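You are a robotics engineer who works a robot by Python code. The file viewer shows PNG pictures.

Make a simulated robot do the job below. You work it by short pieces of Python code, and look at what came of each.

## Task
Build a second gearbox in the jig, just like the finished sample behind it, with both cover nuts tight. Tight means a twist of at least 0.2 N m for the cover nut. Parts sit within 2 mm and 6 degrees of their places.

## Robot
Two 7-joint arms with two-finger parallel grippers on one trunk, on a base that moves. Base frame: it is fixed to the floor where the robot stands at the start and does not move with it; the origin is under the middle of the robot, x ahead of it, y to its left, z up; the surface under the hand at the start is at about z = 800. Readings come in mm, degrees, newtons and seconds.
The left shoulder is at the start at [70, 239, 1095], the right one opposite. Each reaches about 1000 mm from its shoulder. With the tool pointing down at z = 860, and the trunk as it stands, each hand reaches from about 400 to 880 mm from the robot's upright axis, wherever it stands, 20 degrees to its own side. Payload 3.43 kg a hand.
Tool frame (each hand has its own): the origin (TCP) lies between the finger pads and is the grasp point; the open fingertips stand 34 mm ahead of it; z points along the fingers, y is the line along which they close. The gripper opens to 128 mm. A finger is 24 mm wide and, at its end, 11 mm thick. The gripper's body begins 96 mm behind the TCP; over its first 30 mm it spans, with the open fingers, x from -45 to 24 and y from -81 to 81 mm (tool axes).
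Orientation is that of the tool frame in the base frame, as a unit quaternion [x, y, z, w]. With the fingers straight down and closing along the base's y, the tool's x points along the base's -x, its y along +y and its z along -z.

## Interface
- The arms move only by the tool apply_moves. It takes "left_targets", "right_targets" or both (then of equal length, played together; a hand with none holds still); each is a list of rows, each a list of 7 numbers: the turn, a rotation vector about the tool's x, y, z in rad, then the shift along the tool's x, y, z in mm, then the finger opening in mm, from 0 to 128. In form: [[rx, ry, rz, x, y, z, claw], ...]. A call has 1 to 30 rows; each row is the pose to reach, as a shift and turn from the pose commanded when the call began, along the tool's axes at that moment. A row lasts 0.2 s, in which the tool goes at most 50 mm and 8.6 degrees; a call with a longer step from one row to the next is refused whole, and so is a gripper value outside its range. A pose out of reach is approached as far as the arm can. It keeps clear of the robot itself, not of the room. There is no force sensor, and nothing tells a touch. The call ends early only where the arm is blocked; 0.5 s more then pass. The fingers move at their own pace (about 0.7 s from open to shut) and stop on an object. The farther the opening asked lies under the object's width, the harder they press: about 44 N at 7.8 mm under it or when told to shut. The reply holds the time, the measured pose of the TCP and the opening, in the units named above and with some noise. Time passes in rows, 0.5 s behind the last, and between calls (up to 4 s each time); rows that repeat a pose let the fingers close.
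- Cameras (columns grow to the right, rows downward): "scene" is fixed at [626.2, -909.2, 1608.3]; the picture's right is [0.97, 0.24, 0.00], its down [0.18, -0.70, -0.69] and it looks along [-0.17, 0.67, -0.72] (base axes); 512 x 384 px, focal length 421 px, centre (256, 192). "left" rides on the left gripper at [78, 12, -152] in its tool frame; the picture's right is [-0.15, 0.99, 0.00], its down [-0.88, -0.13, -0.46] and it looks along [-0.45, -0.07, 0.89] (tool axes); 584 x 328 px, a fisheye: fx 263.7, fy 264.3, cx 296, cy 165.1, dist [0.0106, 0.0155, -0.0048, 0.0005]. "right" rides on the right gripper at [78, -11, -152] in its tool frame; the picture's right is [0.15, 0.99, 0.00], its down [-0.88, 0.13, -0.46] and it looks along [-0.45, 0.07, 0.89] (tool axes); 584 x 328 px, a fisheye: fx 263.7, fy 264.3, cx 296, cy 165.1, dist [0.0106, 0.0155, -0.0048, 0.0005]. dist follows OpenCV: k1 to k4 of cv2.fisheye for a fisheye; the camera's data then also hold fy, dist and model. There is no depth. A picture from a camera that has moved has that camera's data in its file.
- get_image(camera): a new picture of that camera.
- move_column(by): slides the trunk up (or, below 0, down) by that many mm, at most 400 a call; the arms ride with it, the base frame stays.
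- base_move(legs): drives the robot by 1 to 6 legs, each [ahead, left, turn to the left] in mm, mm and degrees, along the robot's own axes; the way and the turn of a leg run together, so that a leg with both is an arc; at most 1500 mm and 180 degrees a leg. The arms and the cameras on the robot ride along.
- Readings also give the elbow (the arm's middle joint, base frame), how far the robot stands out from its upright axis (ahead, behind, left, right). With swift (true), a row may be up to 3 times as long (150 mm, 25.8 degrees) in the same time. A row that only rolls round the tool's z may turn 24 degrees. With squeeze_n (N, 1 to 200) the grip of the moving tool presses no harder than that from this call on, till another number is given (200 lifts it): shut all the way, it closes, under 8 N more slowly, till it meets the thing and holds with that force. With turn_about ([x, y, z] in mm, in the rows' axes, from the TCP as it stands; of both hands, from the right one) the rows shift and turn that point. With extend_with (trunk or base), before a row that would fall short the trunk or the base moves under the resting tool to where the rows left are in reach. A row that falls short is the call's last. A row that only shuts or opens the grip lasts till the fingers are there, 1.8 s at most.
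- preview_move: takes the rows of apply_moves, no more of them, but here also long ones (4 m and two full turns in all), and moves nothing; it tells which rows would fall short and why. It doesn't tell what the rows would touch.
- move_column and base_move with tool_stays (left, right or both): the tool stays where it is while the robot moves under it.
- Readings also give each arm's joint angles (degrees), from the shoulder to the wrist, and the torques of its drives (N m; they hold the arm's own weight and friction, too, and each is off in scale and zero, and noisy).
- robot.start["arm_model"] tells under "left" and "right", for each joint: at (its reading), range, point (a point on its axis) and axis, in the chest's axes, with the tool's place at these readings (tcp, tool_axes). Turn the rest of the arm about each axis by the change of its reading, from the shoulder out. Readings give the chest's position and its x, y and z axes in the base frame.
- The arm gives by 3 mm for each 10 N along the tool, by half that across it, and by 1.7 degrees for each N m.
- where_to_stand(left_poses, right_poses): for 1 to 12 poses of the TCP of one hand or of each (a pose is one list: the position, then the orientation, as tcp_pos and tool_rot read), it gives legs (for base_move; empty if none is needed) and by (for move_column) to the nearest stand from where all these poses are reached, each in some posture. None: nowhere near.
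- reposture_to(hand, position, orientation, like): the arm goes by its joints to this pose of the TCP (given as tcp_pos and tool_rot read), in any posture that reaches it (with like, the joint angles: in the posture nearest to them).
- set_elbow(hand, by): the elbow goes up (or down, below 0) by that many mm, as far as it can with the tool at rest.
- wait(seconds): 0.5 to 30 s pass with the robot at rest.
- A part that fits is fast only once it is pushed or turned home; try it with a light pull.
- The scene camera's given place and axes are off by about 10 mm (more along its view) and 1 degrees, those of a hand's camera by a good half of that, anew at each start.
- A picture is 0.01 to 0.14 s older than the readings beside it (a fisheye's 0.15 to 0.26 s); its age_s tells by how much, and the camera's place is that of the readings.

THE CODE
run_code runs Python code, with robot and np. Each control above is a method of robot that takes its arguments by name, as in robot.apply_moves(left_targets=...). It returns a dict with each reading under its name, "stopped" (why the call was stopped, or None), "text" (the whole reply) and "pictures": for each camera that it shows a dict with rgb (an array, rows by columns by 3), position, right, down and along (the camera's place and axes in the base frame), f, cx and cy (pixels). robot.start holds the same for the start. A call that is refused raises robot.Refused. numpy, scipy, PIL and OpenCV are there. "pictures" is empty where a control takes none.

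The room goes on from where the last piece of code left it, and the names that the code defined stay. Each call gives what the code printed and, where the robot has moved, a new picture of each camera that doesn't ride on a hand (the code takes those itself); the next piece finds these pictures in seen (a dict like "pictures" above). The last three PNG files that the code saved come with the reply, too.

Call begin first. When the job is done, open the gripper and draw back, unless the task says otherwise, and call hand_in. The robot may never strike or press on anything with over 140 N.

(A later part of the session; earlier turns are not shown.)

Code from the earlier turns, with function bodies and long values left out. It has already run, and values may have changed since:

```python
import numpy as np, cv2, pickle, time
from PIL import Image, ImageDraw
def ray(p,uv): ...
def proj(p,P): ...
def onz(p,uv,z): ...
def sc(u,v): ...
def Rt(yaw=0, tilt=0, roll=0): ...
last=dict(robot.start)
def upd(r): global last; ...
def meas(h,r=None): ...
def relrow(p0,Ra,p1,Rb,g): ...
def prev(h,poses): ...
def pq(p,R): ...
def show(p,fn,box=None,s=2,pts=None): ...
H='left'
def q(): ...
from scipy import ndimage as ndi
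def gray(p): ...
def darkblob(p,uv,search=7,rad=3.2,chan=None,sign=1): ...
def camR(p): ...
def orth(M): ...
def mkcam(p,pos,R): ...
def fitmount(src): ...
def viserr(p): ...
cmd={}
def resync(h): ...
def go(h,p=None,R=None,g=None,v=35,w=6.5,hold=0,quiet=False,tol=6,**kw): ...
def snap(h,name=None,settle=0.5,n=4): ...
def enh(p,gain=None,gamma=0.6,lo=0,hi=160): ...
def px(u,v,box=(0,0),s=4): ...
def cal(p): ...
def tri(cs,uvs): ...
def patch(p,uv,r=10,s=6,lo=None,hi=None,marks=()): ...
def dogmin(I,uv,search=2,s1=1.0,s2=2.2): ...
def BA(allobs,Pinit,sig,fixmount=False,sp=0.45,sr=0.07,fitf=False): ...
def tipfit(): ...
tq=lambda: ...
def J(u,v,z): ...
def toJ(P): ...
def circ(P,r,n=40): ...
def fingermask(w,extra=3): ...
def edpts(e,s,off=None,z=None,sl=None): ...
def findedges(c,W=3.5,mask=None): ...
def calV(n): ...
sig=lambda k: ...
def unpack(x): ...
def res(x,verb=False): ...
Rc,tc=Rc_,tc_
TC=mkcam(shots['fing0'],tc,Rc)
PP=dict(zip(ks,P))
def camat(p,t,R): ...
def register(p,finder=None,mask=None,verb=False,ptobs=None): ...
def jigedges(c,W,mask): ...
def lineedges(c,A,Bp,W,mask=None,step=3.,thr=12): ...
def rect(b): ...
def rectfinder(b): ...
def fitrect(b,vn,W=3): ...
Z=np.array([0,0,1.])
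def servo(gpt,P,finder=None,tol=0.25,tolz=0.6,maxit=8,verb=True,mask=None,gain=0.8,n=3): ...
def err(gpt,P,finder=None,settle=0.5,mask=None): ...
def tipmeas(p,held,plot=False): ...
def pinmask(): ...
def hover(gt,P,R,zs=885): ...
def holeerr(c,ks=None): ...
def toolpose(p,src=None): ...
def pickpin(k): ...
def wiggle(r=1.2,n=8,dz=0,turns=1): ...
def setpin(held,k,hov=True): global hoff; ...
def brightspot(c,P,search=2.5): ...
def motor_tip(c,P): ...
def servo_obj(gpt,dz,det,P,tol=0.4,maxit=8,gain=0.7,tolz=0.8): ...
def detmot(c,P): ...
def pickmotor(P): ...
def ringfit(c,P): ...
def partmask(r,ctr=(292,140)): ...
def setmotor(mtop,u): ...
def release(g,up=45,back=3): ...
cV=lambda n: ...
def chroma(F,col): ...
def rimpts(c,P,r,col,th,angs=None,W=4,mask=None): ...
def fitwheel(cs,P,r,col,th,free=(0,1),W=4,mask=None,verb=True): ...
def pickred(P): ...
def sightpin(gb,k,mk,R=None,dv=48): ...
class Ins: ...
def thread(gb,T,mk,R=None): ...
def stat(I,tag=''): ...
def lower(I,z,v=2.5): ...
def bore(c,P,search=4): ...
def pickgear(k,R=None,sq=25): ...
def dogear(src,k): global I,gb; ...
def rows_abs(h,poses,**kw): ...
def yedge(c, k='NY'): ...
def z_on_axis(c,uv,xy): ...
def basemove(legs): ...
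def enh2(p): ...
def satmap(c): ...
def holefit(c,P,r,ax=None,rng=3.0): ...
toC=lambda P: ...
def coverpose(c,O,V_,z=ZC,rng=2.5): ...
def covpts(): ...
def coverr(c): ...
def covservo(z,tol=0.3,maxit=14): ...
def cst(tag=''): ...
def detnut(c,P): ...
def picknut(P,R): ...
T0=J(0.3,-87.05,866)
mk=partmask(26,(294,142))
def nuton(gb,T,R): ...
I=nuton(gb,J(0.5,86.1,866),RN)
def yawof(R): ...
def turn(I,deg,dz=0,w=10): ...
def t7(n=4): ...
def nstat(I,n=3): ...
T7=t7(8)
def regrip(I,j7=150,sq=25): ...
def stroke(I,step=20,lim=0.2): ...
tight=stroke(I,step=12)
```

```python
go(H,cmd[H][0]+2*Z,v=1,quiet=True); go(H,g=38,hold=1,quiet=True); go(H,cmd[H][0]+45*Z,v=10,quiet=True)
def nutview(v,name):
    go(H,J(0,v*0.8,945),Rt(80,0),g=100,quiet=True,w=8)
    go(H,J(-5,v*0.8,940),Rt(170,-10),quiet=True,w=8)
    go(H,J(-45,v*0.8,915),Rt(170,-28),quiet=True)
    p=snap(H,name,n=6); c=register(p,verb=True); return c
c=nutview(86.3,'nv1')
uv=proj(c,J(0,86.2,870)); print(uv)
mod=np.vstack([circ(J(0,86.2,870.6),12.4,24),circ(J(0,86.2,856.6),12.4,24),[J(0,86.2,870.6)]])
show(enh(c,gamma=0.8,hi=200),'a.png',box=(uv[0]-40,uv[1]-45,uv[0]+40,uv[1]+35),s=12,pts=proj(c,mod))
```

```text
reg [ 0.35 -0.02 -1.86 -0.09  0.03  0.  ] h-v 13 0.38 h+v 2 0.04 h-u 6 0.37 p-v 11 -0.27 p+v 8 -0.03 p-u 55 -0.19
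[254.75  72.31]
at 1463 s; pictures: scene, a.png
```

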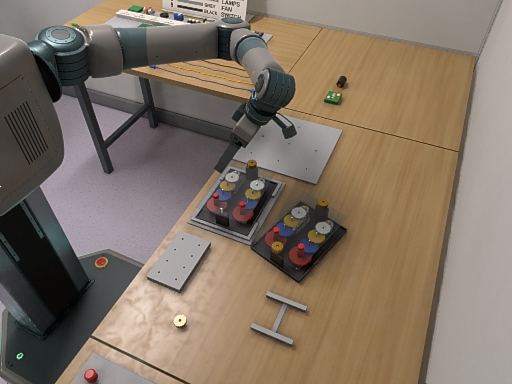

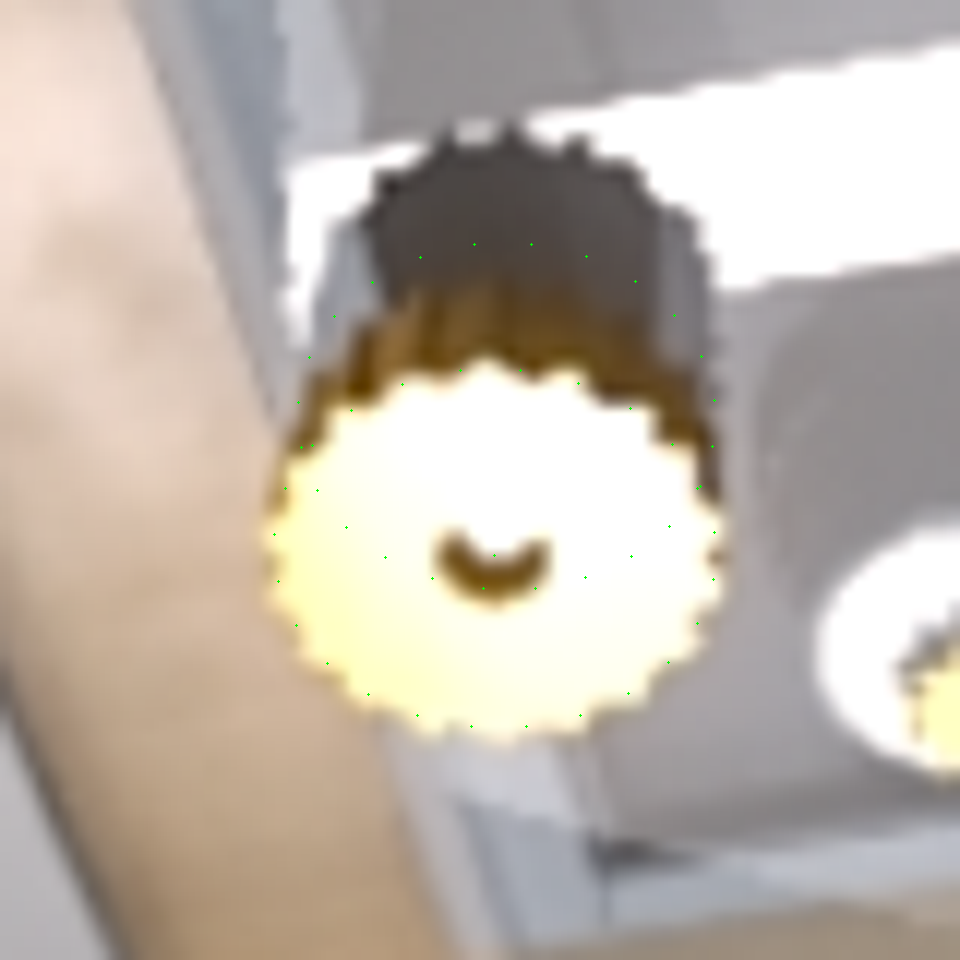

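```python
go(H,J(-5,70,945),Rt(170,-5),g=38,quiet=True)
I.gb=np.array([0,0.2,38.0])
def gripnut(I,Ttop,yaw,sq=25):
    R=Rt(yaw,0); top=I.gb-np.array([0,0,14.])
    go(H,Ttop+40*Z-R@top,R,g=38,quiet=True,w=8); go(H,Ttop+14*Z-R@top,v=10,quiet=True)
    c=servo(top,Ttop+14*Z,mask=mk,tol=0.7,tolz=0.8,gain=0.6,verb=False); print(c['e'])
    go(H,cmd[H][0]-14*Z,v=5,quiet=True)
    c=servo(top,Ttop,mask=mk,tol=0.4,tolz=0.6,gain=0.55,verb=False,maxit=6); print(c['e'],q())
    go(H,g=29,quiet=True); go(H,g=0,hold=3,quiet=True,squeeze_n=sq)
    I.off=cmd[H][0]+cmd[H][1]@I.gb-(c['t']+c['Rt']@I.gb)
    nstat(I,2)
def stroke(I,step=12,lim=0.2,push=True):
    while q()[6]>-165+step:
        turn(I,-step,dz=step/360,w=6); nstat(I,2)
        if T7-I.t>lim:
            I.t=t7(5); print('   recheck',round(T7-I.t,2))
            if T7-I.t>lim*0.8: return True
    return False
gripnut(I,J(0,86.2,870.8),255)
go(H,cmd[H][0]-0.7*Z,quiet=True)
tight=stroke(I); print(tight)
show(enh(I.c,gamma=0.8,hi=200),'a.png',box=(250,100,340,190),s=8)
```

```text
[-0.27  0.1   0.06]
[-0.19 -0.14 -0.59] [81.3, 65.9, -79.8, 121.6, -91.6, 93.5, 141.7]
yaw 255 j7 142 t7 0.59 yawlag -0.04 z 856.8 lag 0.6 [ 0.19 86.12] 23.8
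yaw 243 j7 130 t7 0.55 yawlag -0.01 z 856.9 lag 1.4 [-0.19 86.25] 23.8
yaw 231 j7 118 t7 0.52 yawlag -0.04 z 857.1 lag 1.6 [-0.18 86.34] 23.8
yaw 219 j7 106 t7 0.60 yawlag 0.12 z 856.9 lag 1.5 [ 0.16 86.05] 23.8
yaw 207 j7 94 t7 0.54 yawlag 0.09 z 856.4 lag 1.0 [-0.22 86.17] 23.8
yaw 195 j7 82 t7 0.64 yawlag 0.02 z 855.9 lag 0.6 [-0.23 86.46] 23.8
yaw 183 j7 70 t7 0.63 yawlag 0.02 z 856.3 lag 1.0 [-0.1  86.57] 23.8
yaw 171 j7 58 t7 0.49 yawlag -0.10 z 856.3 lag 1.0 [-0.05 86.63] 23.8
yaw 159 j7 46 t7 0.57 yawlag 0.09 z 856.3 lag 1.0 [-0.22 86.62] 23.8
yaw 147 j7 34 t7 0.57 yawlag -0.10 z 856.5 lag 1.3 [-0.14 86.62] 23.8
yaw 135 j7 22 t7 0.53 yawlag 0.17 z 856.3 lag 1.1 [ 0.45 86.75] 23.8
yaw 123 j7 10 t7 0.65 yawlag -0.07 z 856.5 lag 1.3 [-0.04 86.6 ] 23.8
yaw 111 j7 -2 t7 0.64 yawlag 0.16 z 856.6 lag 1.4 [-0.26 86.34] 23.8
yaw 99 j7 -14 t7 0.52 yawlag 0.01 z 857.4 lag 2.4 [-0.33 86.25] 23.8
yaw 87 j7 -26 t7 0.55 yawlag -0.04 z 857.0 lag 1.9 [-0.11 86.47] 23.8
yaw 75 j7 -38 t7 0.59 yawlag 0.19 z 856.6 lag 1.6 [-0.11 86.48] 23.8
yaw 63 j7 -50 t7 0.56 yawlag 0.16 z 856.5 lag 1.5 [-0.24 86.45] 23.8
yaw 51 j7 -62 t7 0.61 yawlag -0.10 z 856.2 lag 1.2 [-0.23 86.5 ] 23.8
yaw 39 j7 -74 t7 0.56 yawlag 0.04 z 856.3 lag 1.3 [-0.22 86.57] 23.8
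yaw 27 j7 -86 t7 0.45 yawlag 0.01 z 855.8 lag 1.0 [-0.23 86.55] 23.8
yaw 15 j7 -98 t7 0.55 yawlag -0.01 z 855.9 lag 1.0 [-0.3  86.45] 23.8
yaw 3 j7 -110 t7 0.58 yawlag -0.01 z 856.0 lag 1.2 [-0.42 86.32] 23.8
yaw 351 j7 -122 t7 0.48 yawlag 0.35 z 856.1 lag 1.3 [-0.38 86.22] 23.8
yaw 339 j7 -134 t7 0.43 yawlag 0.40 z 856.1 lag 1.4 [-0.4 86.2] 23.8
   recheck 0.05
yaw 327 j7 -146 t7 0.49 yawlag -0.00 z 856.3 lag 1.6 [-0.16 86.31] 23.8
yaw 315 j7 -158 t7 0.41 yawlag 0.26 z 855.8 lag 1.1 [-0.43 86.31] 23.8
   recheck 0.12
False
at 1525 s; pictures: scene, a.png
```

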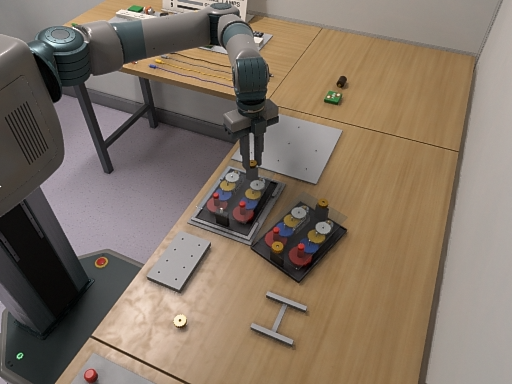

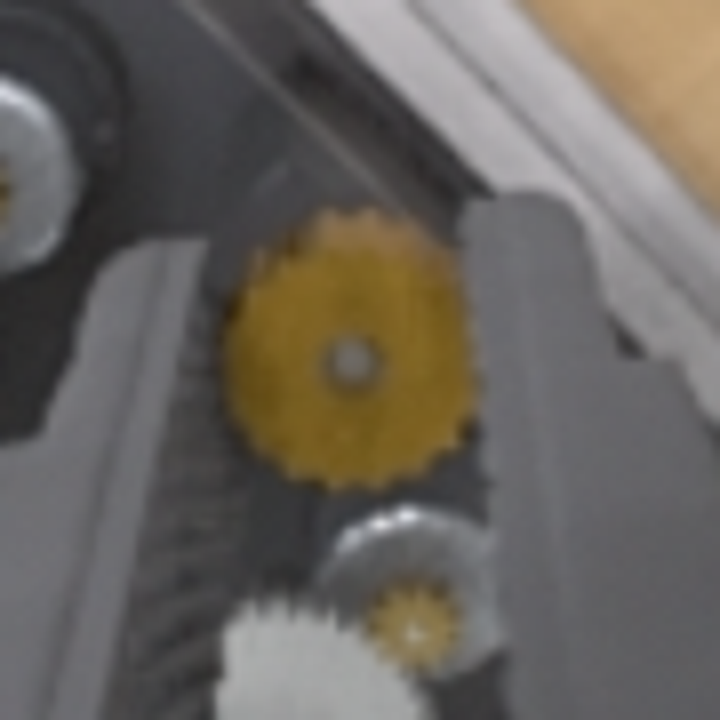

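```python
def knurl(p,top=None):
    top=I.gb-np.array([0,0,14.]) if top is None else top
    F=p['f32']; C=(F[...,0]-F[...,2])/(F.sum(2)+5)
    a=np.radians(np.arange(125,235.1,1.)); out=[]
    rr=np.arange(9.5,15,0.25); uv=proj(TC,top+rr[:,None,None]*np.stack([np.cos(a),np.sin(a),0*a],1)[None])
    pr=ndi.map_coordinates(C,[uv[...,1],uv[...,0]],order=1).sum(0); pr=pr-np.polyval(np.polyfit(a-np.pi,pr,3),a-np.pi); w=np.hanning(len(a))
    return {N:(pr*w*np.exp(-1j*N*(a-np.pi))).sum() for N in (16,18,20,22,24)}
print({k:round(abs(v),2) for k,v in knurl(I.c).items()})
_ns=nstat
def nstat(I,n=3):
    _ns(I,n); k=knurl(I.c)[20]; print('      knurl phase deg %.1f amp %.1f'%(np.degrees(np.angle(k))/20,abs(k)))
regrip(I,j7=120,sq=30)
def stroke(I,step=12,lim=0.2,nmax=30):
    for i in range(nmax):
        if q()[6]<-165+step: break
        turn(I,-step,dz=step/360,w=6); nstat(I,3)
        if T7-I.t>lim:
            I.t=t7(6); print('   recheck',round(T7-I.t,2))
            if T7-I.t>lim*0.85: return True
    return False
tight=stroke(I,step=8,lim=0.3,nmax=16); print(tight)
```

```text
{16: np.float64(3.95), 18: np.float64(4.55), 20: np.float64(3.38), 22: np.float64(1.25), 24: np.float64(0.4)}
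yaw 233 j7 120 t7 0.52 yawlag 0.08 z 856.3 lag 0.5 [ 0.41 87.46] 23.7
      knurl phase deg -4.1 amp 8.8
yaw 225 j7 112 t7 0.55 yawlag 0.32 z 856.2 lag 0.4 [ 0.51 87.41] 23.7
      knurl phase deg -3.8 amp 10.9
yaw 217 j7 104 t7 0.52 yawlag 0.13 z 856.2 lag 0.4 [ 0.84 87.02] 23.7
      knurl phase deg -2.7 amp 14.0
yaw 209 j7 96 t7 0.47 yawlag 0.21 z 855.6 lag -0.1 [ 0.54 86.75] 23.7
      knurl phase deg -2.3 amp 17.6
yaw 201 j7 88 t7 0.45 yawlag 0.18 z 855.4 lag -0.3 [ 0.32 86.71] 23.7
      knurl phase deg -0.6 amp 8.6
yaw 193 j7 80 t7 0.45 yawlag 0.25 z 855.5 lag -0.2 [ 0.18 86.79] 23.8
      knurl phase deg 3.3 amp 0.2
yaw 185 j7 72 t7 0.52 yawlag 0.28 z 855.7 lag 0.1 [ 0.14 86.86] 23.8
      knurl phase deg -4.0 amp 0.1
yaw 177 j7 64 t7 0.55 yawlag 0.23 z 856.4 lag 0.8 [ 0.29 86.79] 23.8
      knurl phase deg 3.4 amp 0.0
yaw 169 j7 56 t7 0.48 yawlag 0.16 z 856.3 lag 0.7 [ 0.03 86.86] 23.7
      knurl phase deg -7.4 amp 0.1
yaw 161 j7 48 t7 0.54 yawlag 0.14 z 856.4 lag 0.8 [-0.21 86.84] 23.7
      knurl phase deg 8.2 amp 0.3
yaw 153 j7 40 t7 0.48 yawlag 0.12 z 856.6 lag 1.0 [ 0.18 86.66] 23.7
      knurl phase deg -4.7 amp 0.7
yaw 145 j7 32 t7 0.49 yawlag 0.19 z 856.9 lag 1.4 [ 0.28 86.73] 23.7
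      knurl phase deg 4.6 amp 0.5
yaw 137 j7 24 t7 0.45 yawlag 0.15 z 857.0 lag 1.4 [ 0.26 87.  ] 23.8
      knurl phase deg 2.1 amp 0.6
yaw 129 j7 16 t7 0.51 yawlag 0.49 z 856.6 lag 1.1 [ 0.31 87.04] 23.8
      knurl phase deg 0.9 amp 1.1
yaw 121 j7 8 t7 0.53 yawlag 0.48 z 856.8 lag 1.3 [-0.09 87.12] 23.8
      knurl phase deg 7.9 amp 1.5
yaw 113 j7 -0 t7 0.56 yawlag 0.33 z 856.9 lag 1.4 [ 0.12 87.08] 23.8
      knurl phase deg -4.2 amp 1.9
yaw 105 j7 -8 t7 0.42 yawlag 0.45 z 857.0 lag 1.5 [ 0.01 87.43] 23.8
      knurl phase deg 2.9 amp 2.4
False
at 1565 s; pictures: scene
```

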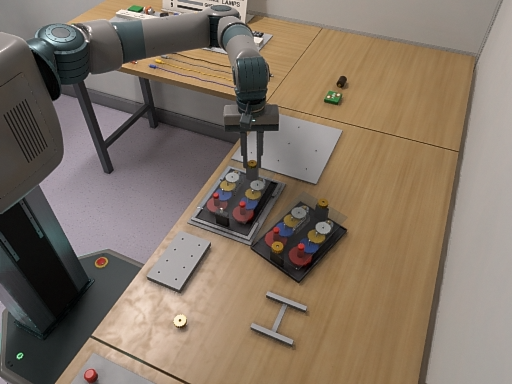

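```python
nstat=_ns
ims=[]
for i in range(6):
    if i: turn(I,-4.5,w=6)
    nstat(I,3); p=snap(H,n=6,settle=0); ims.append(np.array(show(enh(p,gamma=0.9,hi=170),None,box=(272,122,316,166),s=10)))
Image.fromarray(np.vstack([np.hstack(ims[:3]),np.hstack(ims[3:])])).save('a.png')
```

```text
yaw 105 j7 -8 t7 0.52 yawlag 0.46 z 856.9 lag 1.5 [-0.02 87.48] 23.8
yaw 100 j7 -13 t7 0.43 yawlag 0.38 z 857.4 lag 1.9 [-0.39 88.03] 23.8
yaw 96 j7 -18 t7 0.41 yawlag 0.22 z 857.8 lag 2.4 [ 0.04 86.84] 23.7
yaw 91 j7 -22 t7 0.53 yawlag 0.08 z 857.4 lag 1.9 [-0.06 87.65] 23.7
yaw 87 j7 -26 t7 0.38 yawlag 0.28 z 857.3 lag 1.9 [ 0.2  87.09] 23.7
yaw 82 j7 -31 t7 0.49 yawlag 0.16 z 857.3 lag 1.9 [ 0.21 87.83] 23.8
at 1575 s; pictures: scene, a.png
```

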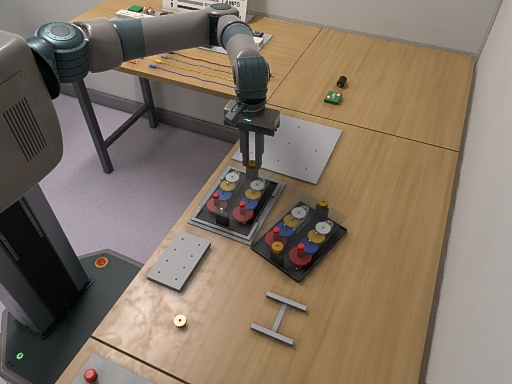

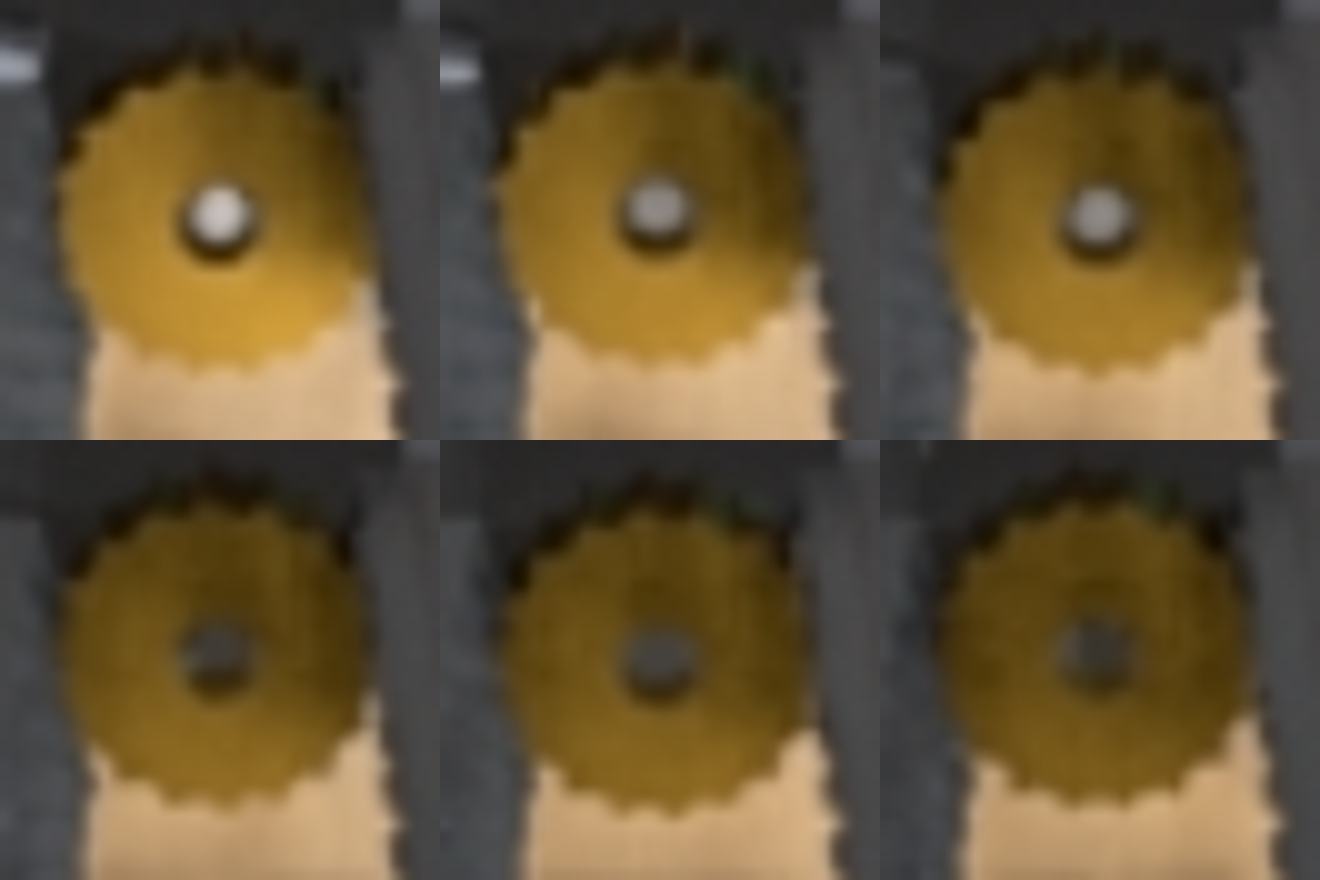

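```python
def nutcentre(p):
    F=p['f32']; C=(F[...,0]-F[...,2])/(F.sum(2)+5)
    b=dogmin(C,proj(TC,I.gb-np.array([0,0,14.])),search=3,s1=2.5,s2=5); return b[0]
def knurl2(p):
    uv0=nutcentre(p); d=ray(TC,uv0)[0]; top=tc+d*(24-tc[2])/d[2]
    F=p['f32']; C=np.log(F[...,2]+8)
    a=np.radians(np.arange(128,228.1,1.)); rr=np.arange(10.5,14.1,0.25); uv=proj(TC,top+rr[:,None,None]*np.stack([np.cos(a),np.sin(a),0*a],1)[None])
    pr=ndi.map_coordinates(C,[uv[...,1],uv[...,0]],order=1); pr=pr.mean(0); pr=pr-np.polyval(np.polyfit(a-np.pi,pr,4),a-np.pi); w=np.hanning(len(a))
    k=(pr*w*np.exp(-1j*20*(a-np.pi))).sum(); return np.degrees(np.angle(k))/20,abs(k)
go(H,g=0,hold=3,quiet=True,squeeze_n=200)
ims=[]
for i in range(9):
    if i: turn(I,-4.5,w=6)
    t_first=last[H+'_joint torques'][6]
    nstat(I,4); p=snap(H,n=6,settle=0); print('    first',t_first,'knurl',np.round(knurl2(p),2)); ims.append(np.array(show(enh(p,gamma=0.9,hi=170),None,box=(272,122,316,166),s=8)))
    if T7-I.t>0.45: break
while len(ims)%3: ims.append(ims[-1]*0)
Image.fromarray(np.vstack([np.hstack(ims[i:i+3]) for i in range(0,len(ims),3)])).save('a.png')
```

```text
yaw 82 j7 -31 t7 0.58 yawlag 0.21 z 857.4 lag 1.9 [ 0.1  87.77] 23.6
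    first 0.56 knurl [-7.46  2.92]
yaw 78 j7 -35 t7 0.43 yawlag 0.22 z 857.2 lag 1.7 [ 0.22 87.91] 23.6
    first 0.22 knurl [-7.83  3.11]
yaw 73 j7 -40 t7 0.44 yawlag -0.02 z 856.7 lag 1.3 [ 0.38 87.91] 23.6
    first 0.26 knurl [-7.78  3.33]
yaw 69 j7 -44 t7 0.51 yawlag 0.09 z 856.7 lag 1.3 [ 1.53 87.75] 23.6
    first 0.39 knurl [-7.82  3.48]
yaw 64 j7 -49 t7 0.37 yawlag 0.02 z 857.0 lag 1.5 [ 0.64 87.62] 23.6
    first 0.24 knurl [-7.15  3.75]
yaw 60 j7 -53 t7 0.46 yawlag 0.01 z 856.9 lag 1.5 [ 0.24 87.44] 23.6
    first 0.4 knurl [-6.44  3.49]
yaw 55 j7 -58 t7 0.38 yawlag 0.07 z 856.6 lag 1.2 [ 0.23 87.54] 23.6
    first 0.14 knurl [-6.9   4.07]
yaw 51 j7 -62 t7 0.38 yawlag 0.07 z 857.0 lag 1.5 [ 0.53 87.58] 23.6
    first 0.12 knurl [-5.6   4.02]
yaw 46 j7 -67 t7 0.46 yawlag 0.02 z 856.9 lag 1.5 [ 0.68 87.78] 23.6
    first 0.19 knurl [-2.95  3.08]
at 1595 s; pictures: scene, a.png
```

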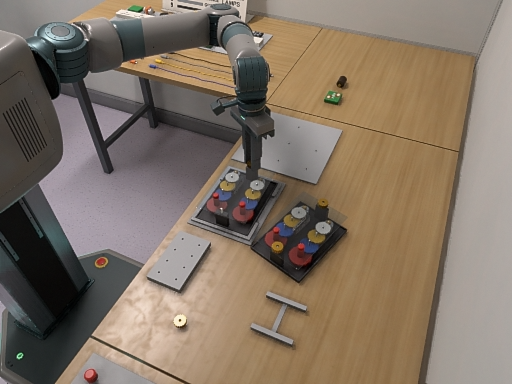

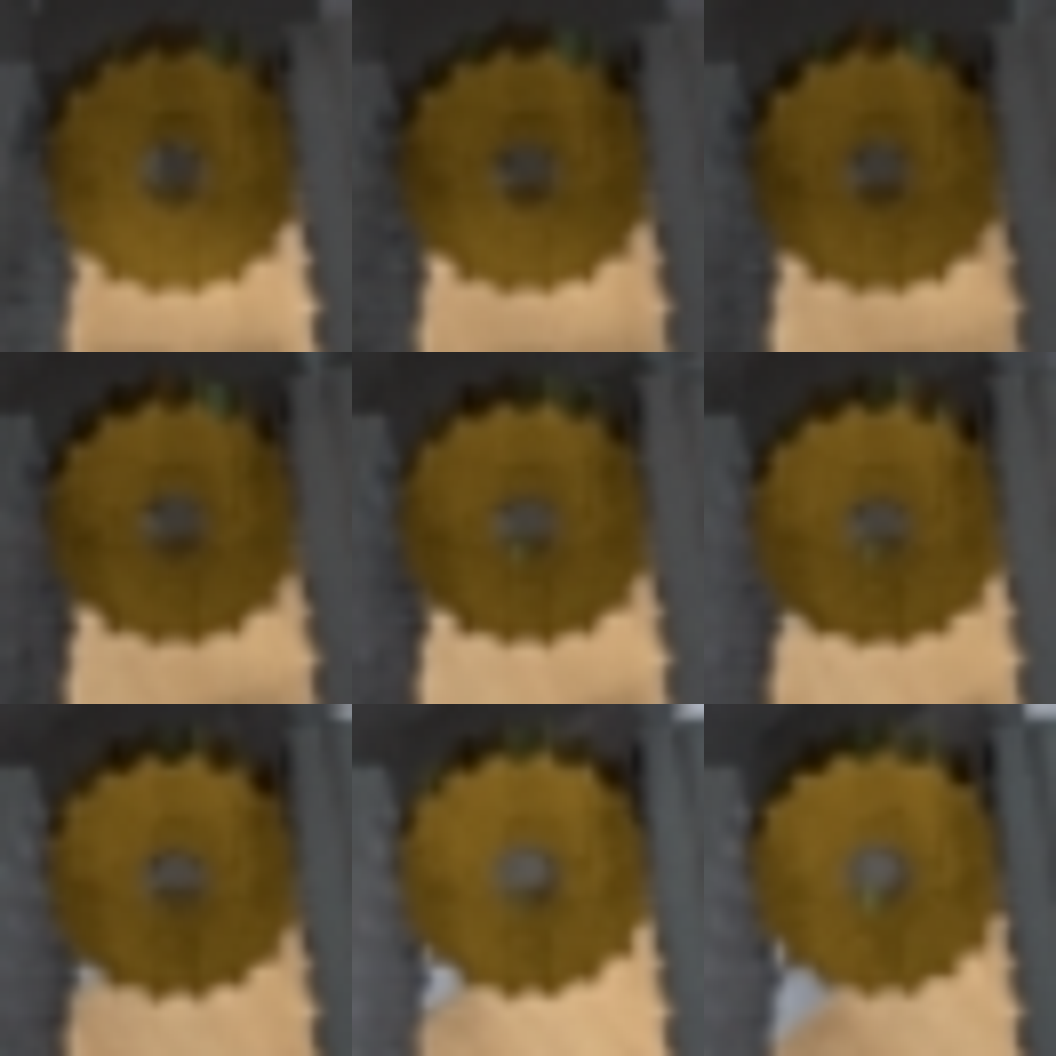

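```python
go(H,cmd[H][0]+1.2*Z,v=1,quiet=True); go(H,g=38,hold=1,quiet=True); go(H,cmd[H][0]+50*Z,v=10,quiet=True)
# wrist friction in free air, for comparison
fr=[]
for i in range(6): turn(I,-4.5,w=6); fr.append(last[H+'_joint torques'][6])
print('free-air first readings',fr,np.mean(fr))
go(H,J(0,-60,950),Rt(120,0),quiet=True)
go(H,(385,-480,950),Rt(170,0),quiet=True)
gb=picknut(np.r_[PP['OnutB'][:2],814.],Rt(170,0))
RN=Rt(225,0)
hover(gb,T0+30*Z-45*(RN@np.array([1,0,0])),RN,zs=905); print(q())
p=snap(H,n=5); c=register(p,mask=mk,verb=True)
b=dogmin(-np.log(gray(c)+20),proj(c,T0),search=3,s1=2,s2=4); T0m=onz(c,b[0],866); print('stud',toJ(T0m))
show(enh(c,gamma=0.8,hi=200),'a.png',box=(220,20,380,180),s=6,pts=proj(c,[T0,T0-10*Z]))
```

```text
free-air first readings [0.62, 0.57, 0.55, 0.72, 0.47, 0.58] 0.585
  obj [  38.35 -351.84  814.  ] e [-0.24  1.27  0.51]
  obj [  38.3 -351.8  814. ] e [-0.63  0.94  0.56]
  obj [  37.56 -351.49  814.  ] e [ 0.45 -0.25  0.1 ]
  obj [  36.85 -351.96  814.  ] e [ 0.14 -0.37  1.59]
  obj [  37.05 -352.03  814.  ] e [ 0.67 -0.14  0.74]
  obj [  37.15 -351.88  814.  ] e [ 0.57 -0.3   0.79]
  obj [  38.02 -351.56  814.  ] e [0.04 0.27 0.23]
closed 24.0 [-0.48  0.25 24.34] [0. 0. 1.]
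moved px [-0.03  0.21] 24.0
[85.6, 38.7, -79.2, 126.8, -88.0, 98.2, 144.4]
reg [ 1.55  0.14  0.17  0.02  0.01 -0.  ] h-v 26 0.01 h+v 3 -0.03 h-u 21 0.36 h+u 11 0.20 p-v 21 0.01 p+v 3 -0.03 p-u 69 -0.18 p+u 8 -0.14
stud [  0.36 -87.17 866.  ]
at 1630 s; pictures: scene, c.png, a.png
```

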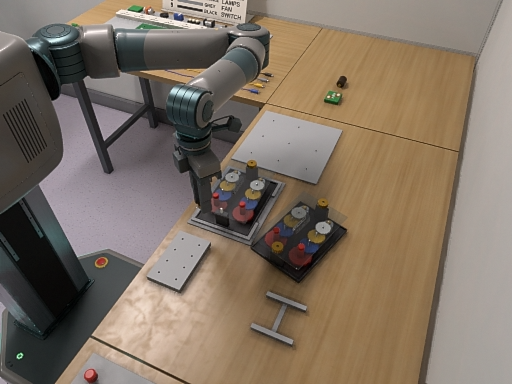

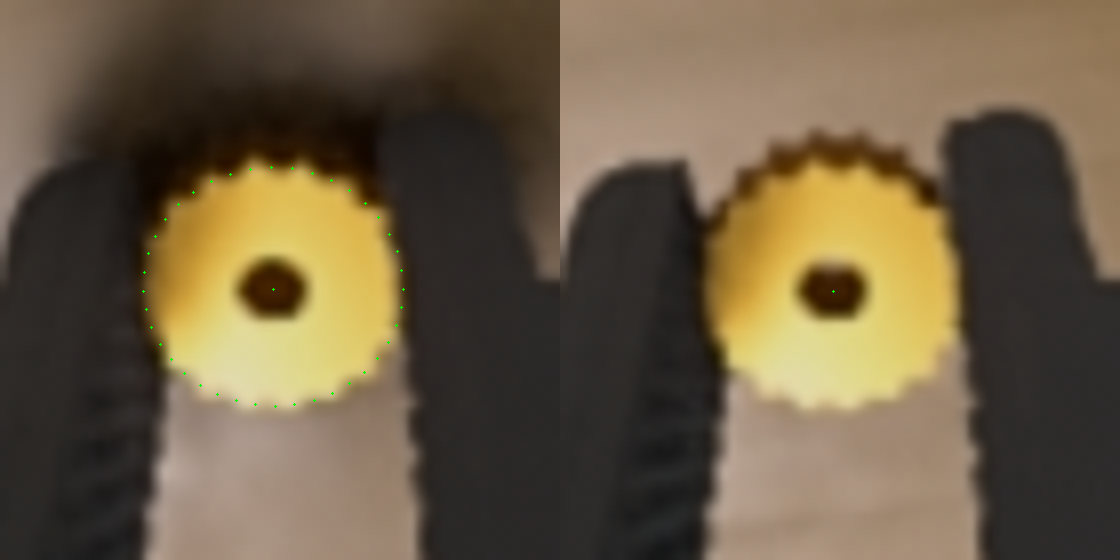

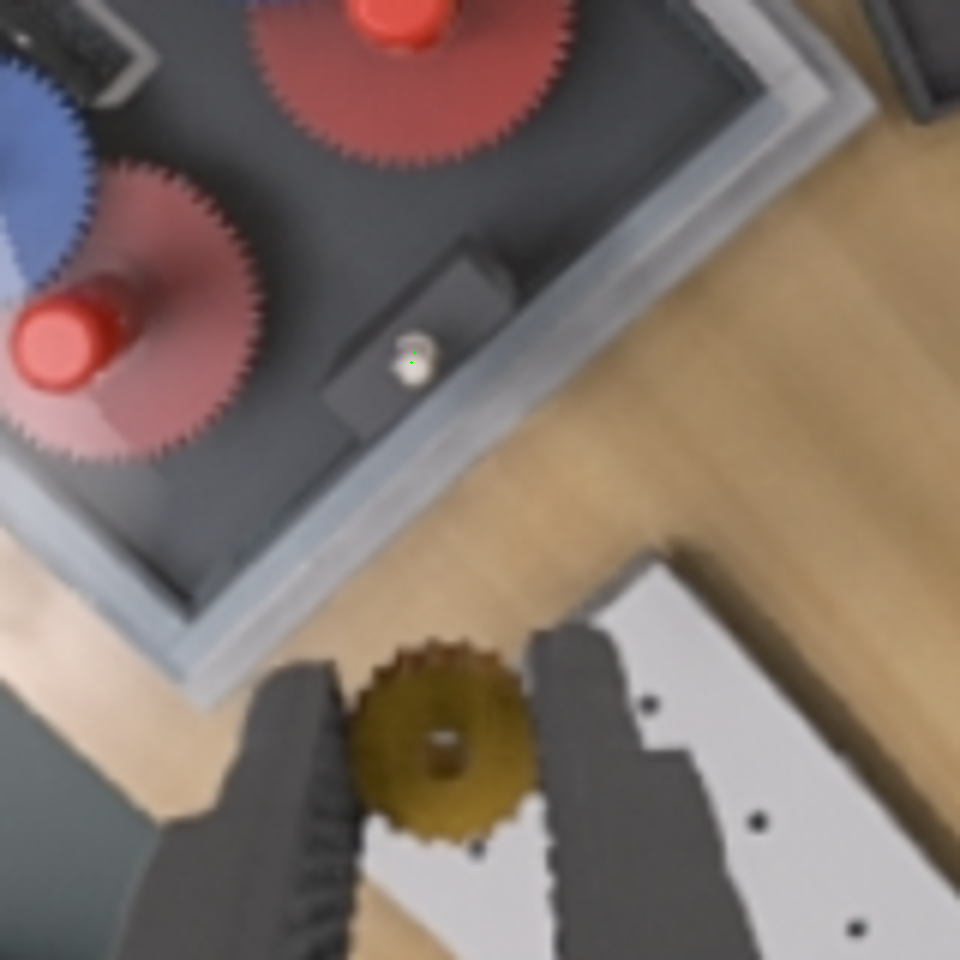

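```python
I=nuton(gb,J(0.35,-87.15,866),RN)
assert 858.5<I.z<861.5
go(H,cmd[H][0]+max(I.lag-1.8,0)*Z,v=1,quiet=True)
TF=0.59
def stroke2(I,step=30,lim=0.3):
    while q()[6]>-165+step:
        turn(I,-step,dz=step/360,w=7); t1=last[H+'_joint torques'][6]; print('twist %.2f '%(TF-t1),end=''); nstat(I,2)
        if TF-t1>lim: return True
    return False
print(stroke2(I))
show(enh(I.c,gamma=0.8,hi=200),'b.png',box=(250,100,340,190),s=8)
```

```text
aligned [ 0.65 -0.54  0.17] [ 1.09  0.54 -0.19 -0.04 -0.   -0.19] [('h-v', 13), ('h+v', 13), ('h-u', 12), ('h+u', 11), ('p-v', 16), ('p+v', 10), ('p-u', 15), ('p+u', 22)]
   [0.42 0.01] z 865.6 lag 0.6 23.8 [21.02  0.07  6.41 -0.29  0.07 -0.3   0.65]
   [-0.07 -0.39] z 863.7 lag 0.7 23.8 [21.91  0.97  7.23  0.36  0.2  -0.35  0.58]
   [0.02 0.32] z 860.8 lag -0.2 23.8 [21.55  1.55  6.64  0.75  0.17 -0.06  0.72]
   [-0.   -0.04] z 859.8 lag 0.8 23.8 [20.95 -1.16  6.56  1.26  0.5  -0.55  0.62]
   [ 0.35 -0.13] z 860.0 lag 3.0 23.8 [18.27  0.19  5.32 -0.35 -0.19 -0.7   0.54]
twist 0.08 yaw 195 j7 106 t7 0.49 yawlag 0.02 z 859.8 lag 1.7 [  0.4  -87.42] 23.8
twist 0.01 yaw 165 j7 76 t7 0.52 yawlag 0.18 z 859.7 lag 1.7 [  0.51 -87.29] 23.8
twist 0.05 yaw 135 j7 46 t7 0.53 yawlag 0.01 z 859.6 lag 1.7 [  0.74 -87.18] 23.8
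twist -0.05 yaw 105 j7 16 t7 0.60 yawlag 0.11 z 860.0 lag 2.1 [  0.27 -87.18] 23.8
twist 0.10 yaw 75 j7 -14 t7 0.51 yawlag 0.12 z 859.0 lag 1.2 [  0.69 -86.94] 23.8
twist 0.04 yaw 45 j7 -44 t7 0.57 yawlag 0.32 z 859.3 lag 1.6 [  0.97 -87.04] 23.8
twist -0.10 yaw 15 j7 -74 t7 0.60 yawlag -0.09 z 858.5 lag 0.9 [  1.03 -87.55] 23.8
twist -0.01 yaw 345 j7 -104 t7 0.58 yawlag 0.30 z 859.0 lag 1.5 [  1.21 -87.24] 23.8
twist 0.00 yaw 315 j7 -134 t7 0.53 yawlag 0.01 z 858.8 lag 1.4 [  0.89 -87.09] 23.8
twist -0.06 yaw 285 j7 -164 t7 0.61 yawlag 0.18 z 858.7 lag 1.3 [  0.79 -87.44] 23.8
False
at 1674 s; pictures: scene, a.png, b.png
```

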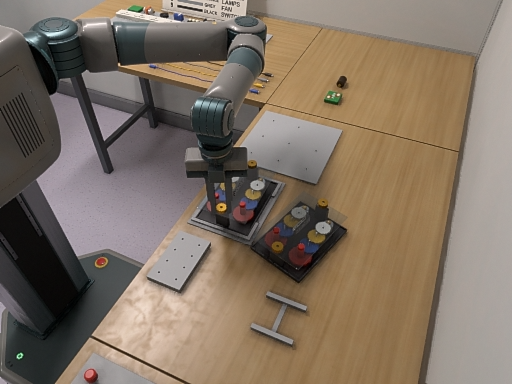

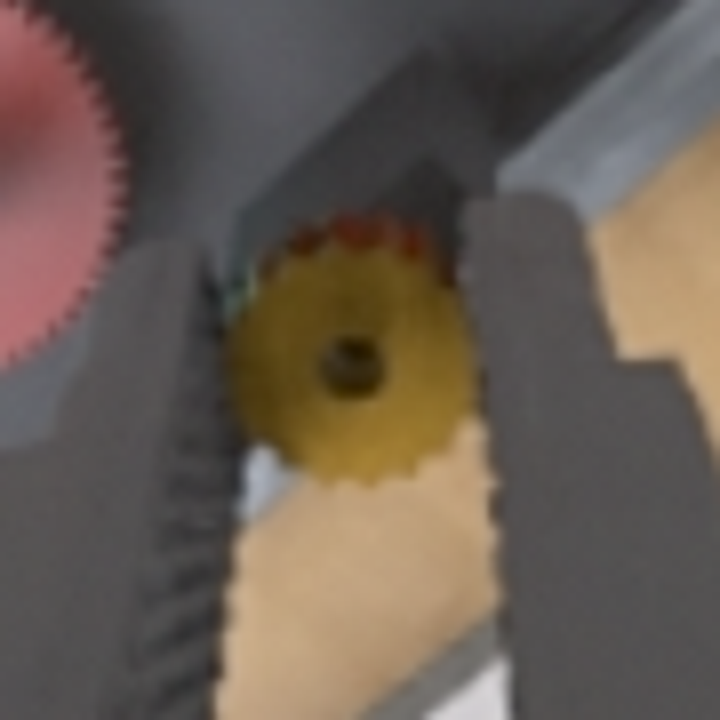

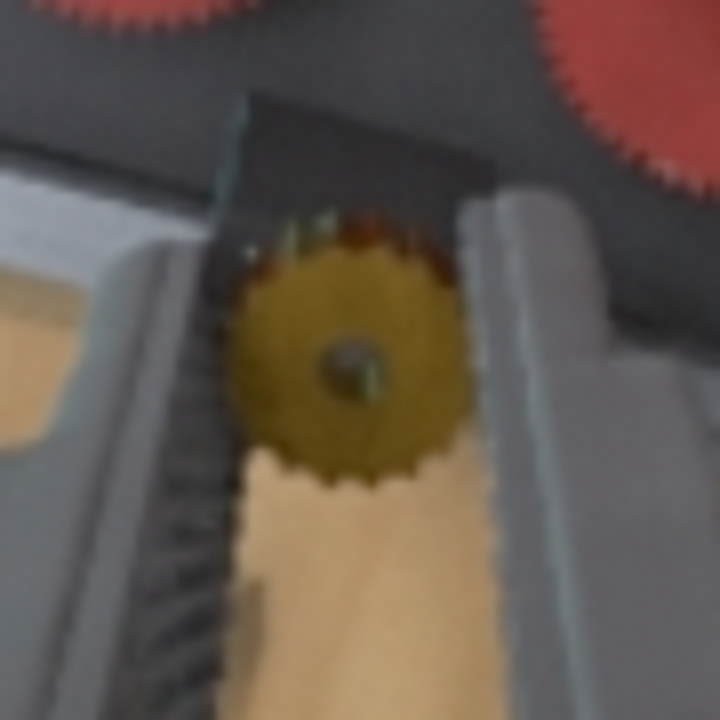

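```python
tight=False
for s_,step in enumerate((30,30,20,12)):
    print('stroke',s_+2); regrip(I,j7=150,sq=200); go(H,cmd[H][0]-0.6*Z,quiet=True)
    tight=stroke2(I,step)
    if tight: break
print(tight)
show(enh(I.c,gamma=0.8,hi=200),'b.png',box=(250,100,340,190),s=8)
```

```text
stroke 2
yaw 239 j7 149 t7 0.69 yawlag -0.12 z 858.5 lag -0.2 [  0.54 -87.07] 23.6
twist -0.15 yaw 209 j7 119 t7 0.70 yawlag -0.12 z 858.5 lag 0.5 [  0.39 -87.24] 23.6
twist 0.08 yaw 179 j7 89 t7 0.55 yawlag 0.04 z 858.3 lag 0.4 [  0.65 -87.55] 23.6
twist -0.11 yaw 149 j7 59 t7 0.69 yawlag 0.01 z 858.3 lag 0.5 [  0.76 -87.29] 23.6
twist -0.02 yaw 119 j7 29 t7 0.57 yawlag 0.10 z 858.2 lag 0.5 [  0.68 -87.06] 23.6
twist -0.02 yaw 89 j7 -1 t7 0.66 yawlag -0.26 z 858.3 lag 0.6 [  0.51 -87.05] 23.6
twist -0.03 yaw 59 j7 -31 t7 0.63 yawlag -0.18 z 858.1 lag 0.5 [  1.   -87.11] 23.6
twist -0.05 yaw 29 j7 -61 t7 0.65 yawlag -0.28 z 857.8 lag 0.3 [  1.04 -87.4 ] 23.6
twist 0.00 yaw 359 j7 -91 t7 0.60 yawlag -0.30 z 857.7 lag 0.2 [  1.04 -87.41] 23.6
twist -0.08 yaw 329 j7 -120 t7 0.59 yawlag 0.00 z 857.8 lag 0.5 [  1.03 -87.08] 23.6
twist 0.11 yaw 299 j7 -150 t7 0.54 yawlag 0.22 z 857.8 lag 0.5 [  0.98 -86.92] 23.6
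stroke 3
yaw 239 j7 149 t7 0.65 yawlag 0.00 z 857.8 lag 0.1 [  0.94 -86.75] 23.1
twist -0.04 yaw 209 j7 119 t7 0.62 yawlag -0.20 z 857.6 lag 0.5 [  0.95 -87.1 ] 23.1
twist 0.01 yaw 179 j7 89 t7 0.60 yawlag 0.08 z 857.7 lag 0.7 [  1.04 -87.25] 23.1
twist -0.03 yaw 149 j7 59 t7 0.58 yawlag -0.23 z 857.3 lag 0.4 [  1.08 -87.37] 23.1
twist 0.13 yaw 119 j7 29 t7 0.53 yawlag 0.07 z 857.2 lag 0.4 [  0.86 -87.4 ] 23.1
twist -0.03 yaw 89 j7 -1 t7 0.59 yawlag -0.11 z 857.4 lag 0.7 [  0.73 -87.44] 23.1
twist -0.01 yaw 59 j7 -31 t7 0.56 yawlag -0.18 z 857.0 lag 0.3 [  0.84 -87.36] 23.1
twist -0.02 yaw 29 j7 -61 t7 0.62 yawlag -0.16 z 857.0 lag 0.4 [  0.88 -87.42] 23.1
twist 0.01 yaw 359 j7 -90 t7 0.54 yawlag -0.03 z 856.0 lag -0.5 [  0.58 -87.79] 23.1
twist -0.06 yaw 329 j7 -120 t7 0.65 yawlag 0.24 z 857.3 lag 0.8 [  0.74 -86.76] 23.1
twist 0.19 yaw 299 j7 -150 t7 0.49 yawlag 0.25 z 856.9 lag 0.5 [  0.81 -86.68] 23.1
stroke 4
yaw 239 j7 148 t7 0.67 yawlag -0.10 z 856.3 lag -0.6 [  0.55 -86.71] 23.7
twist 0.09 yaw 219 j7 128 t7 0.49 yawlag 0.03 z 856.8 lag 0.5 [  1.03 -86.66] 23.7
twist -0.23 yaw 199 j7 108 t7 0.73 yawlag 0.18 z 855.9 lag -0.3 [  0.86 -87.31] 23.7
twist 0.01 yaw 179 j7 88 t7 0.51 yawlag -0.08 z 855.9 lag -0.2 [  1.02 -87.48] 23.7
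twist 0.09 yaw 159 j7 68 t7 0.60 yawlag -0.23 z 855.8 lag -0.2 [  0.95 -87.47] 23.7
twist -0.04 yaw 139 j7 49 t7 0.64 yawlag 0.12 z 856.0 lag -0.0 [  0.9  -87.56] 23.7
twist -0.22 yaw 119 j7 29 t7 0.72 yawlag 0.14 z 855.5 lag -0.4 [  0.76 -87.43] 23.7
twist 0.05 yaw 99 j7 9 t7 0.57 yawlag 0.08 z 856.0 lag 0.1 [  0.47 -87.56] 23.7
twist -0.12 yaw 79 j7 -11 t7 0.60 yawlag 0.02 z 855.4 lag -0.4 [  0.58 -87.38] 23.7
twist -0.10 yaw 59 j7 -31 t7 0.67 yawlag -0.20 z 855.4 lag -0.3 [  0.8  -87.35] 23.7
twist 0.06 yaw 39 j7 -51 t7 0.58 yawlag -0.22 z 855.2 lag -0.5 [  0.67 -87.48] 23.7
twist 0.16 yaw 19 j7 -71 t7 0.50 yawlag -0.23 z 855.0 lag -0.7 [  0.84 -87.56] 23.7
twist 0.03 yaw 359 j7 -91 t7 0.58 yawlag -0.14 z 854.4 lag -1.3 [  0.73 -87.75] 23.7
twist 0.03 yaw 339 j7 -111 t7 0.58 yawlag -0.03 z 855.3 lag -0.3 [  0.84 -87.06] 23.7
twist 0.02 yaw 319 j7 -131 t7 0.61 yawlag 0.01 z 854.9 lag -0.6 [  0.62 -86.89] 23.7
twist 0.05 yaw 299 j7 -151 t7 0.57 yawlag -0.01 z 855.0 lag -0.4 [  0.51 -86.84] 23.7
stroke 5
yaw 239 j7 149 t7 0.66 yawlag -0.02 z 854.5 lag -1.0 [  0.35 -87.49] 23.5
twist -0.03 yaw 227 j7 137 t7 0.57 yawlag -0.17 z 854.1 lag -0.7 [  0.46 -87.7 ] 23.5
twist -0.05 yaw 215 j7 125 t7 0.51 yawlag 0.02 z 854.9 lag 0.1 [  0.39 -87.41] 23.5
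twist -0.02 yaw 203 j7 113 t7 0.54 yawlag -0.00 z 854.4 lag -0.4 [  0.31 -87.65] 23.5
twist 0.03 yaw 191 j7 101 t7 0.58 yawlag -0.18 z 854.2 lag -0.5 [  0.06 -87.61] 23.5
twist 0.01 yaw 179 j7 89 t7 0.61 yawlag -0.02 z 854.4 lag -0.3 [  0.07 -87.46] 23.5
twist -0.06 yaw 167 j7 77 t7 0.61 yawlag 0.20 z 854.2 lag -0.5 [  0.12 -87.4 ] 23.5
twist 0.00 yaw 155 j7 65 t7 0.58 yawlag -0.05 z 854.0 lag -0.7 [  0.11 -87.24] 23.5
twist 0.12 yaw 143 j7 53 t7 0.56 yawlag 0.16 z 854.2 lag -0.4 [  0.18 -87.05] 23.5
twist 0.18 yaw 131 j7 41 t7 0.51 yawlag -0.16 z 854.0 lag -0.5 [  0.21 -86.91] 23.5
twist 0.06 yaw 119 j7 30 t7 0.55 yawlag 0.09 z 854.0 lag -0.5 [  0.31 -86.75] 23.5
twist 0.09 yaw 107 j7 17 t7 0.49 yawlag -0.11 z 854.1 lag -0.4 [  0.19 -86.73] 23.5
twist -0.06 yaw 95 j7 6 t7 0.58 yawlag -0.11 z 854.1 lag -0.3 [  0.15 -86.66] 23.5
twist -0.01 yaw 83 j7 -6 t7 0.60 yawlag -0.05 z 854.1 lag -0.3 [  0.8  -86.61] 23.5
twist 0.13 yaw 71 j7 -18 t7 0.54 yawlag 0.24 z 853.2 lag -1.2 [  0.83 -86.37] 23.5
twist 0.13 yaw 59 j7 -30 t7 0.45 yawlag 0.05 z 853.4 lag -0.9 [  1.1  -86.53] 23.5
twist 0.02 yaw 47 j7 -42 t7 0.58 yawlag 0.01 z 853.5 lag -0.8 [  1.29 -86.61] 23.5
twist 0.10 yaw 35 j7 -54 t7 0.47 yawlag -0.16 z 853.5 lag -0.7 [  1.42 -86.82] 23.5
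twist 0.13 yaw 23 j7 -66 t7 0.46 yawlag 0.04 z 853.4 lag -0.8 [  1.53 -87.09] 23.5
twist 0.08 yaw 11 j7 -78 t7 0.54 yawlag 0.01 z 853.3 lag -0.9 [  1.57 -87.29] 23.5
twist 0.16 yaw 359 j7 -90 t7 0.51 yawlag 0.11 z 853.4 lag -0.8 [  1.18 -87.26] 23.5
twist 0.08 yaw 347 j7 -102 t7 0.59 yawlag 0.22 z 853.7 lag -0.5 [  1.35 -87.24] 23.5
twist 0.20 yaw 335 j7 -114 t7 0.52 yawlag 0.37 z 853.5 lag -0.6 [  1.17 -87.34] 23.5
twist 0.20 yaw 323 j7 -126 t7 0.39 yawlag 0.20 z 853.6 lag -0.5 [  1.02 -87.42] 23.5
twist 0.19 yaw 311 j7 -138 t7 0.41 yawlag 0.20 z 853.5 lag -0.6 [  0.62 -87.45] 23.5
twist 0.15 yaw 299 j7 -149 t7 0.35 yawlag 0.44 z 853.8 lag -0.2 [  0.66 -87.41] 23.5
twist 0.24 yaw 287 j7 -162 t7 0.41 yawlag 0.25 z 853.5 lag -0.5 [  0.8  -87.51] 23.5
False
at 1812 s; pictures: scene, b.png
```

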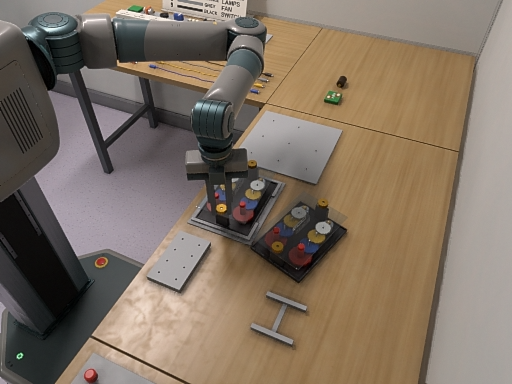

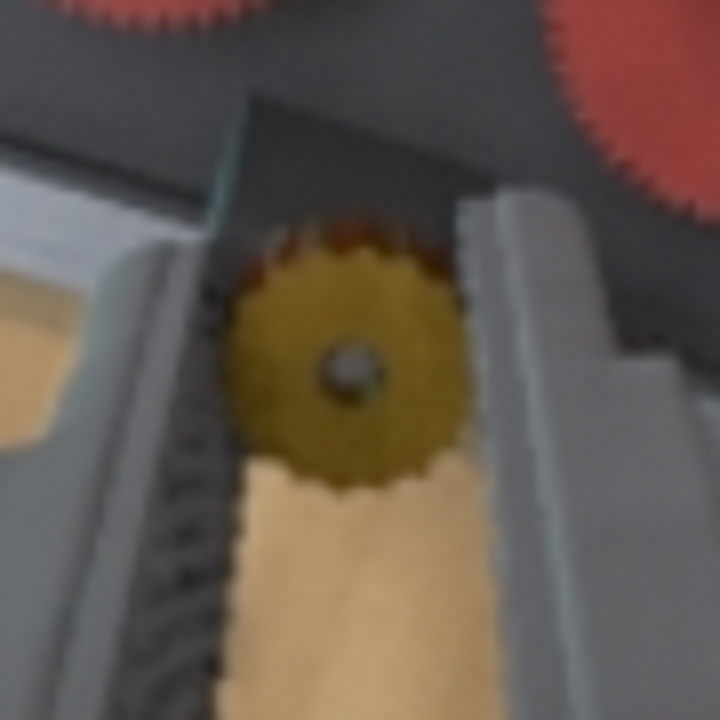

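```python
I.lag=2.8; regrip(I,j7=160,sq=200)
tw=[]; ims=[]
for i in range(36):
    turn(I,-5,w=6); t1=TF-last[H+'_joint torques'][6]; tw.append(t1); print('twist %.2f '%t1,end=''); nstat(I,1)
    ims.append(np.array(show(enh(I.c,gamma=0.9,hi=170),None,box=(272,122,316,166),s=6)))
    if len(tw)>=4 and np.mean(tw[-4:])>0.38: break
print(np.round(tw,2))
ims=ims[-10:]
while len(ims)%5: ims.append(ims[-1]*0)
Image.fromarray(np.vstack([np.hstack(ims[i:i+5]) for i in range(0,len(ims),5)])).save('a.png')
```

```text
yaw 249 j7 159 t7 0.72 yawlag 0.11 z 856.9 lag 0.1 [ -0.85 -87.  ] 23.5
twist 0.23 yaw 244 j7 154 t7 0.36 yawlag 1.17 z 857.1 lag 0.3 [ -0.7  -87.11] 23.5
twist 0.41 yaw 239 j7 150 t7 0.18 yawlag 1.19 z 857.1 lag 0.3 [  0.67 -87.34] 23.5
twist 0.39 yaw 234 j7 144 t7 0.20 yawlag 1.17 z 856.8 lag -0.0 [  0.71 -87.49] 23.5
twist 0.30 yaw 229 j7 139 t7 0.29 yawlag 1.16 z 856.8 lag 0.0 [  0.76 -87.42] 23.5
twist 0.34 yaw 224 j7 134 t7 0.25 yawlag 1.16 z 856.9 lag 0.1 [  0.71 -87.5 ] 23.5
twist 0.19 yaw 219 j7 130 t7 0.40 yawlag 1.19 z 857.0 lag 0.2 [  0.59 -87.64] 23.5
twist 0.35 yaw 214 j7 124 t7 0.24 yawlag 1.16 z 856.9 lag 0.1 [  0.57 -87.6 ] 23.5
twist 0.34 yaw 209 j7 120 t7 0.25 yawlag 1.25 z 857.0 lag 0.2 [  0.29 -87.44] 23.5
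twist 0.42 yaw 204 j7 114 t7 0.17 yawlag 1.40 z 856.9 lag 0.1 [  0.44 -87.45] 23.5
twist 0.25 yaw 199 j7 110 t7 0.34 yawlag 1.42 z 856.9 lag 0.1 [  0.36 -87.42] 23.5
twist 0.33 yaw 194 j7 104 t7 0.26 yawlag 1.48 z 856.7 lag -0.1 [  0.51 -87.39] 23.6
twist 0.22 yaw 189 j7 99 t7 0.37 yawlag 1.08 z 856.7 lag -0.1 [  0.37 -87.47] 23.5
twist 0.22 yaw 184 j7 94 t7 0.37 yawlag 1.18 z 856.8 lag -0.0 [  0.81 -87.22] 23.4
twist 0.36 yaw 179 j7 89 t7 0.23 yawlag 0.67 z 856.8 lag -0.0 [  0.46 -87.31] 23.5
twist 0.35 yaw 174 j7 84 t7 0.24 yawlag 1.05 z 856.4 lag -0.4 [  1.   -87.43] 23.5
twist 0.45 yaw 169 j7 80 t7 0.14 yawlag 1.57 z 856.5 lag -0.3 [  0.99 -87.31] 23.5
twist 0.38 yaw 164 j7 75 t7 0.21 yawlag 1.57 z 856.8 lag 0.0 [  1.04 -87.26] 23.5
[0.23 0.41 0.39 0.3  0.34 0.19 0.35 0.34 0.42 0.25 0.33 0.22 0.22 0.36 0.35 0.45 0.38]
at 1833 s; pictures: scene, a.png
```

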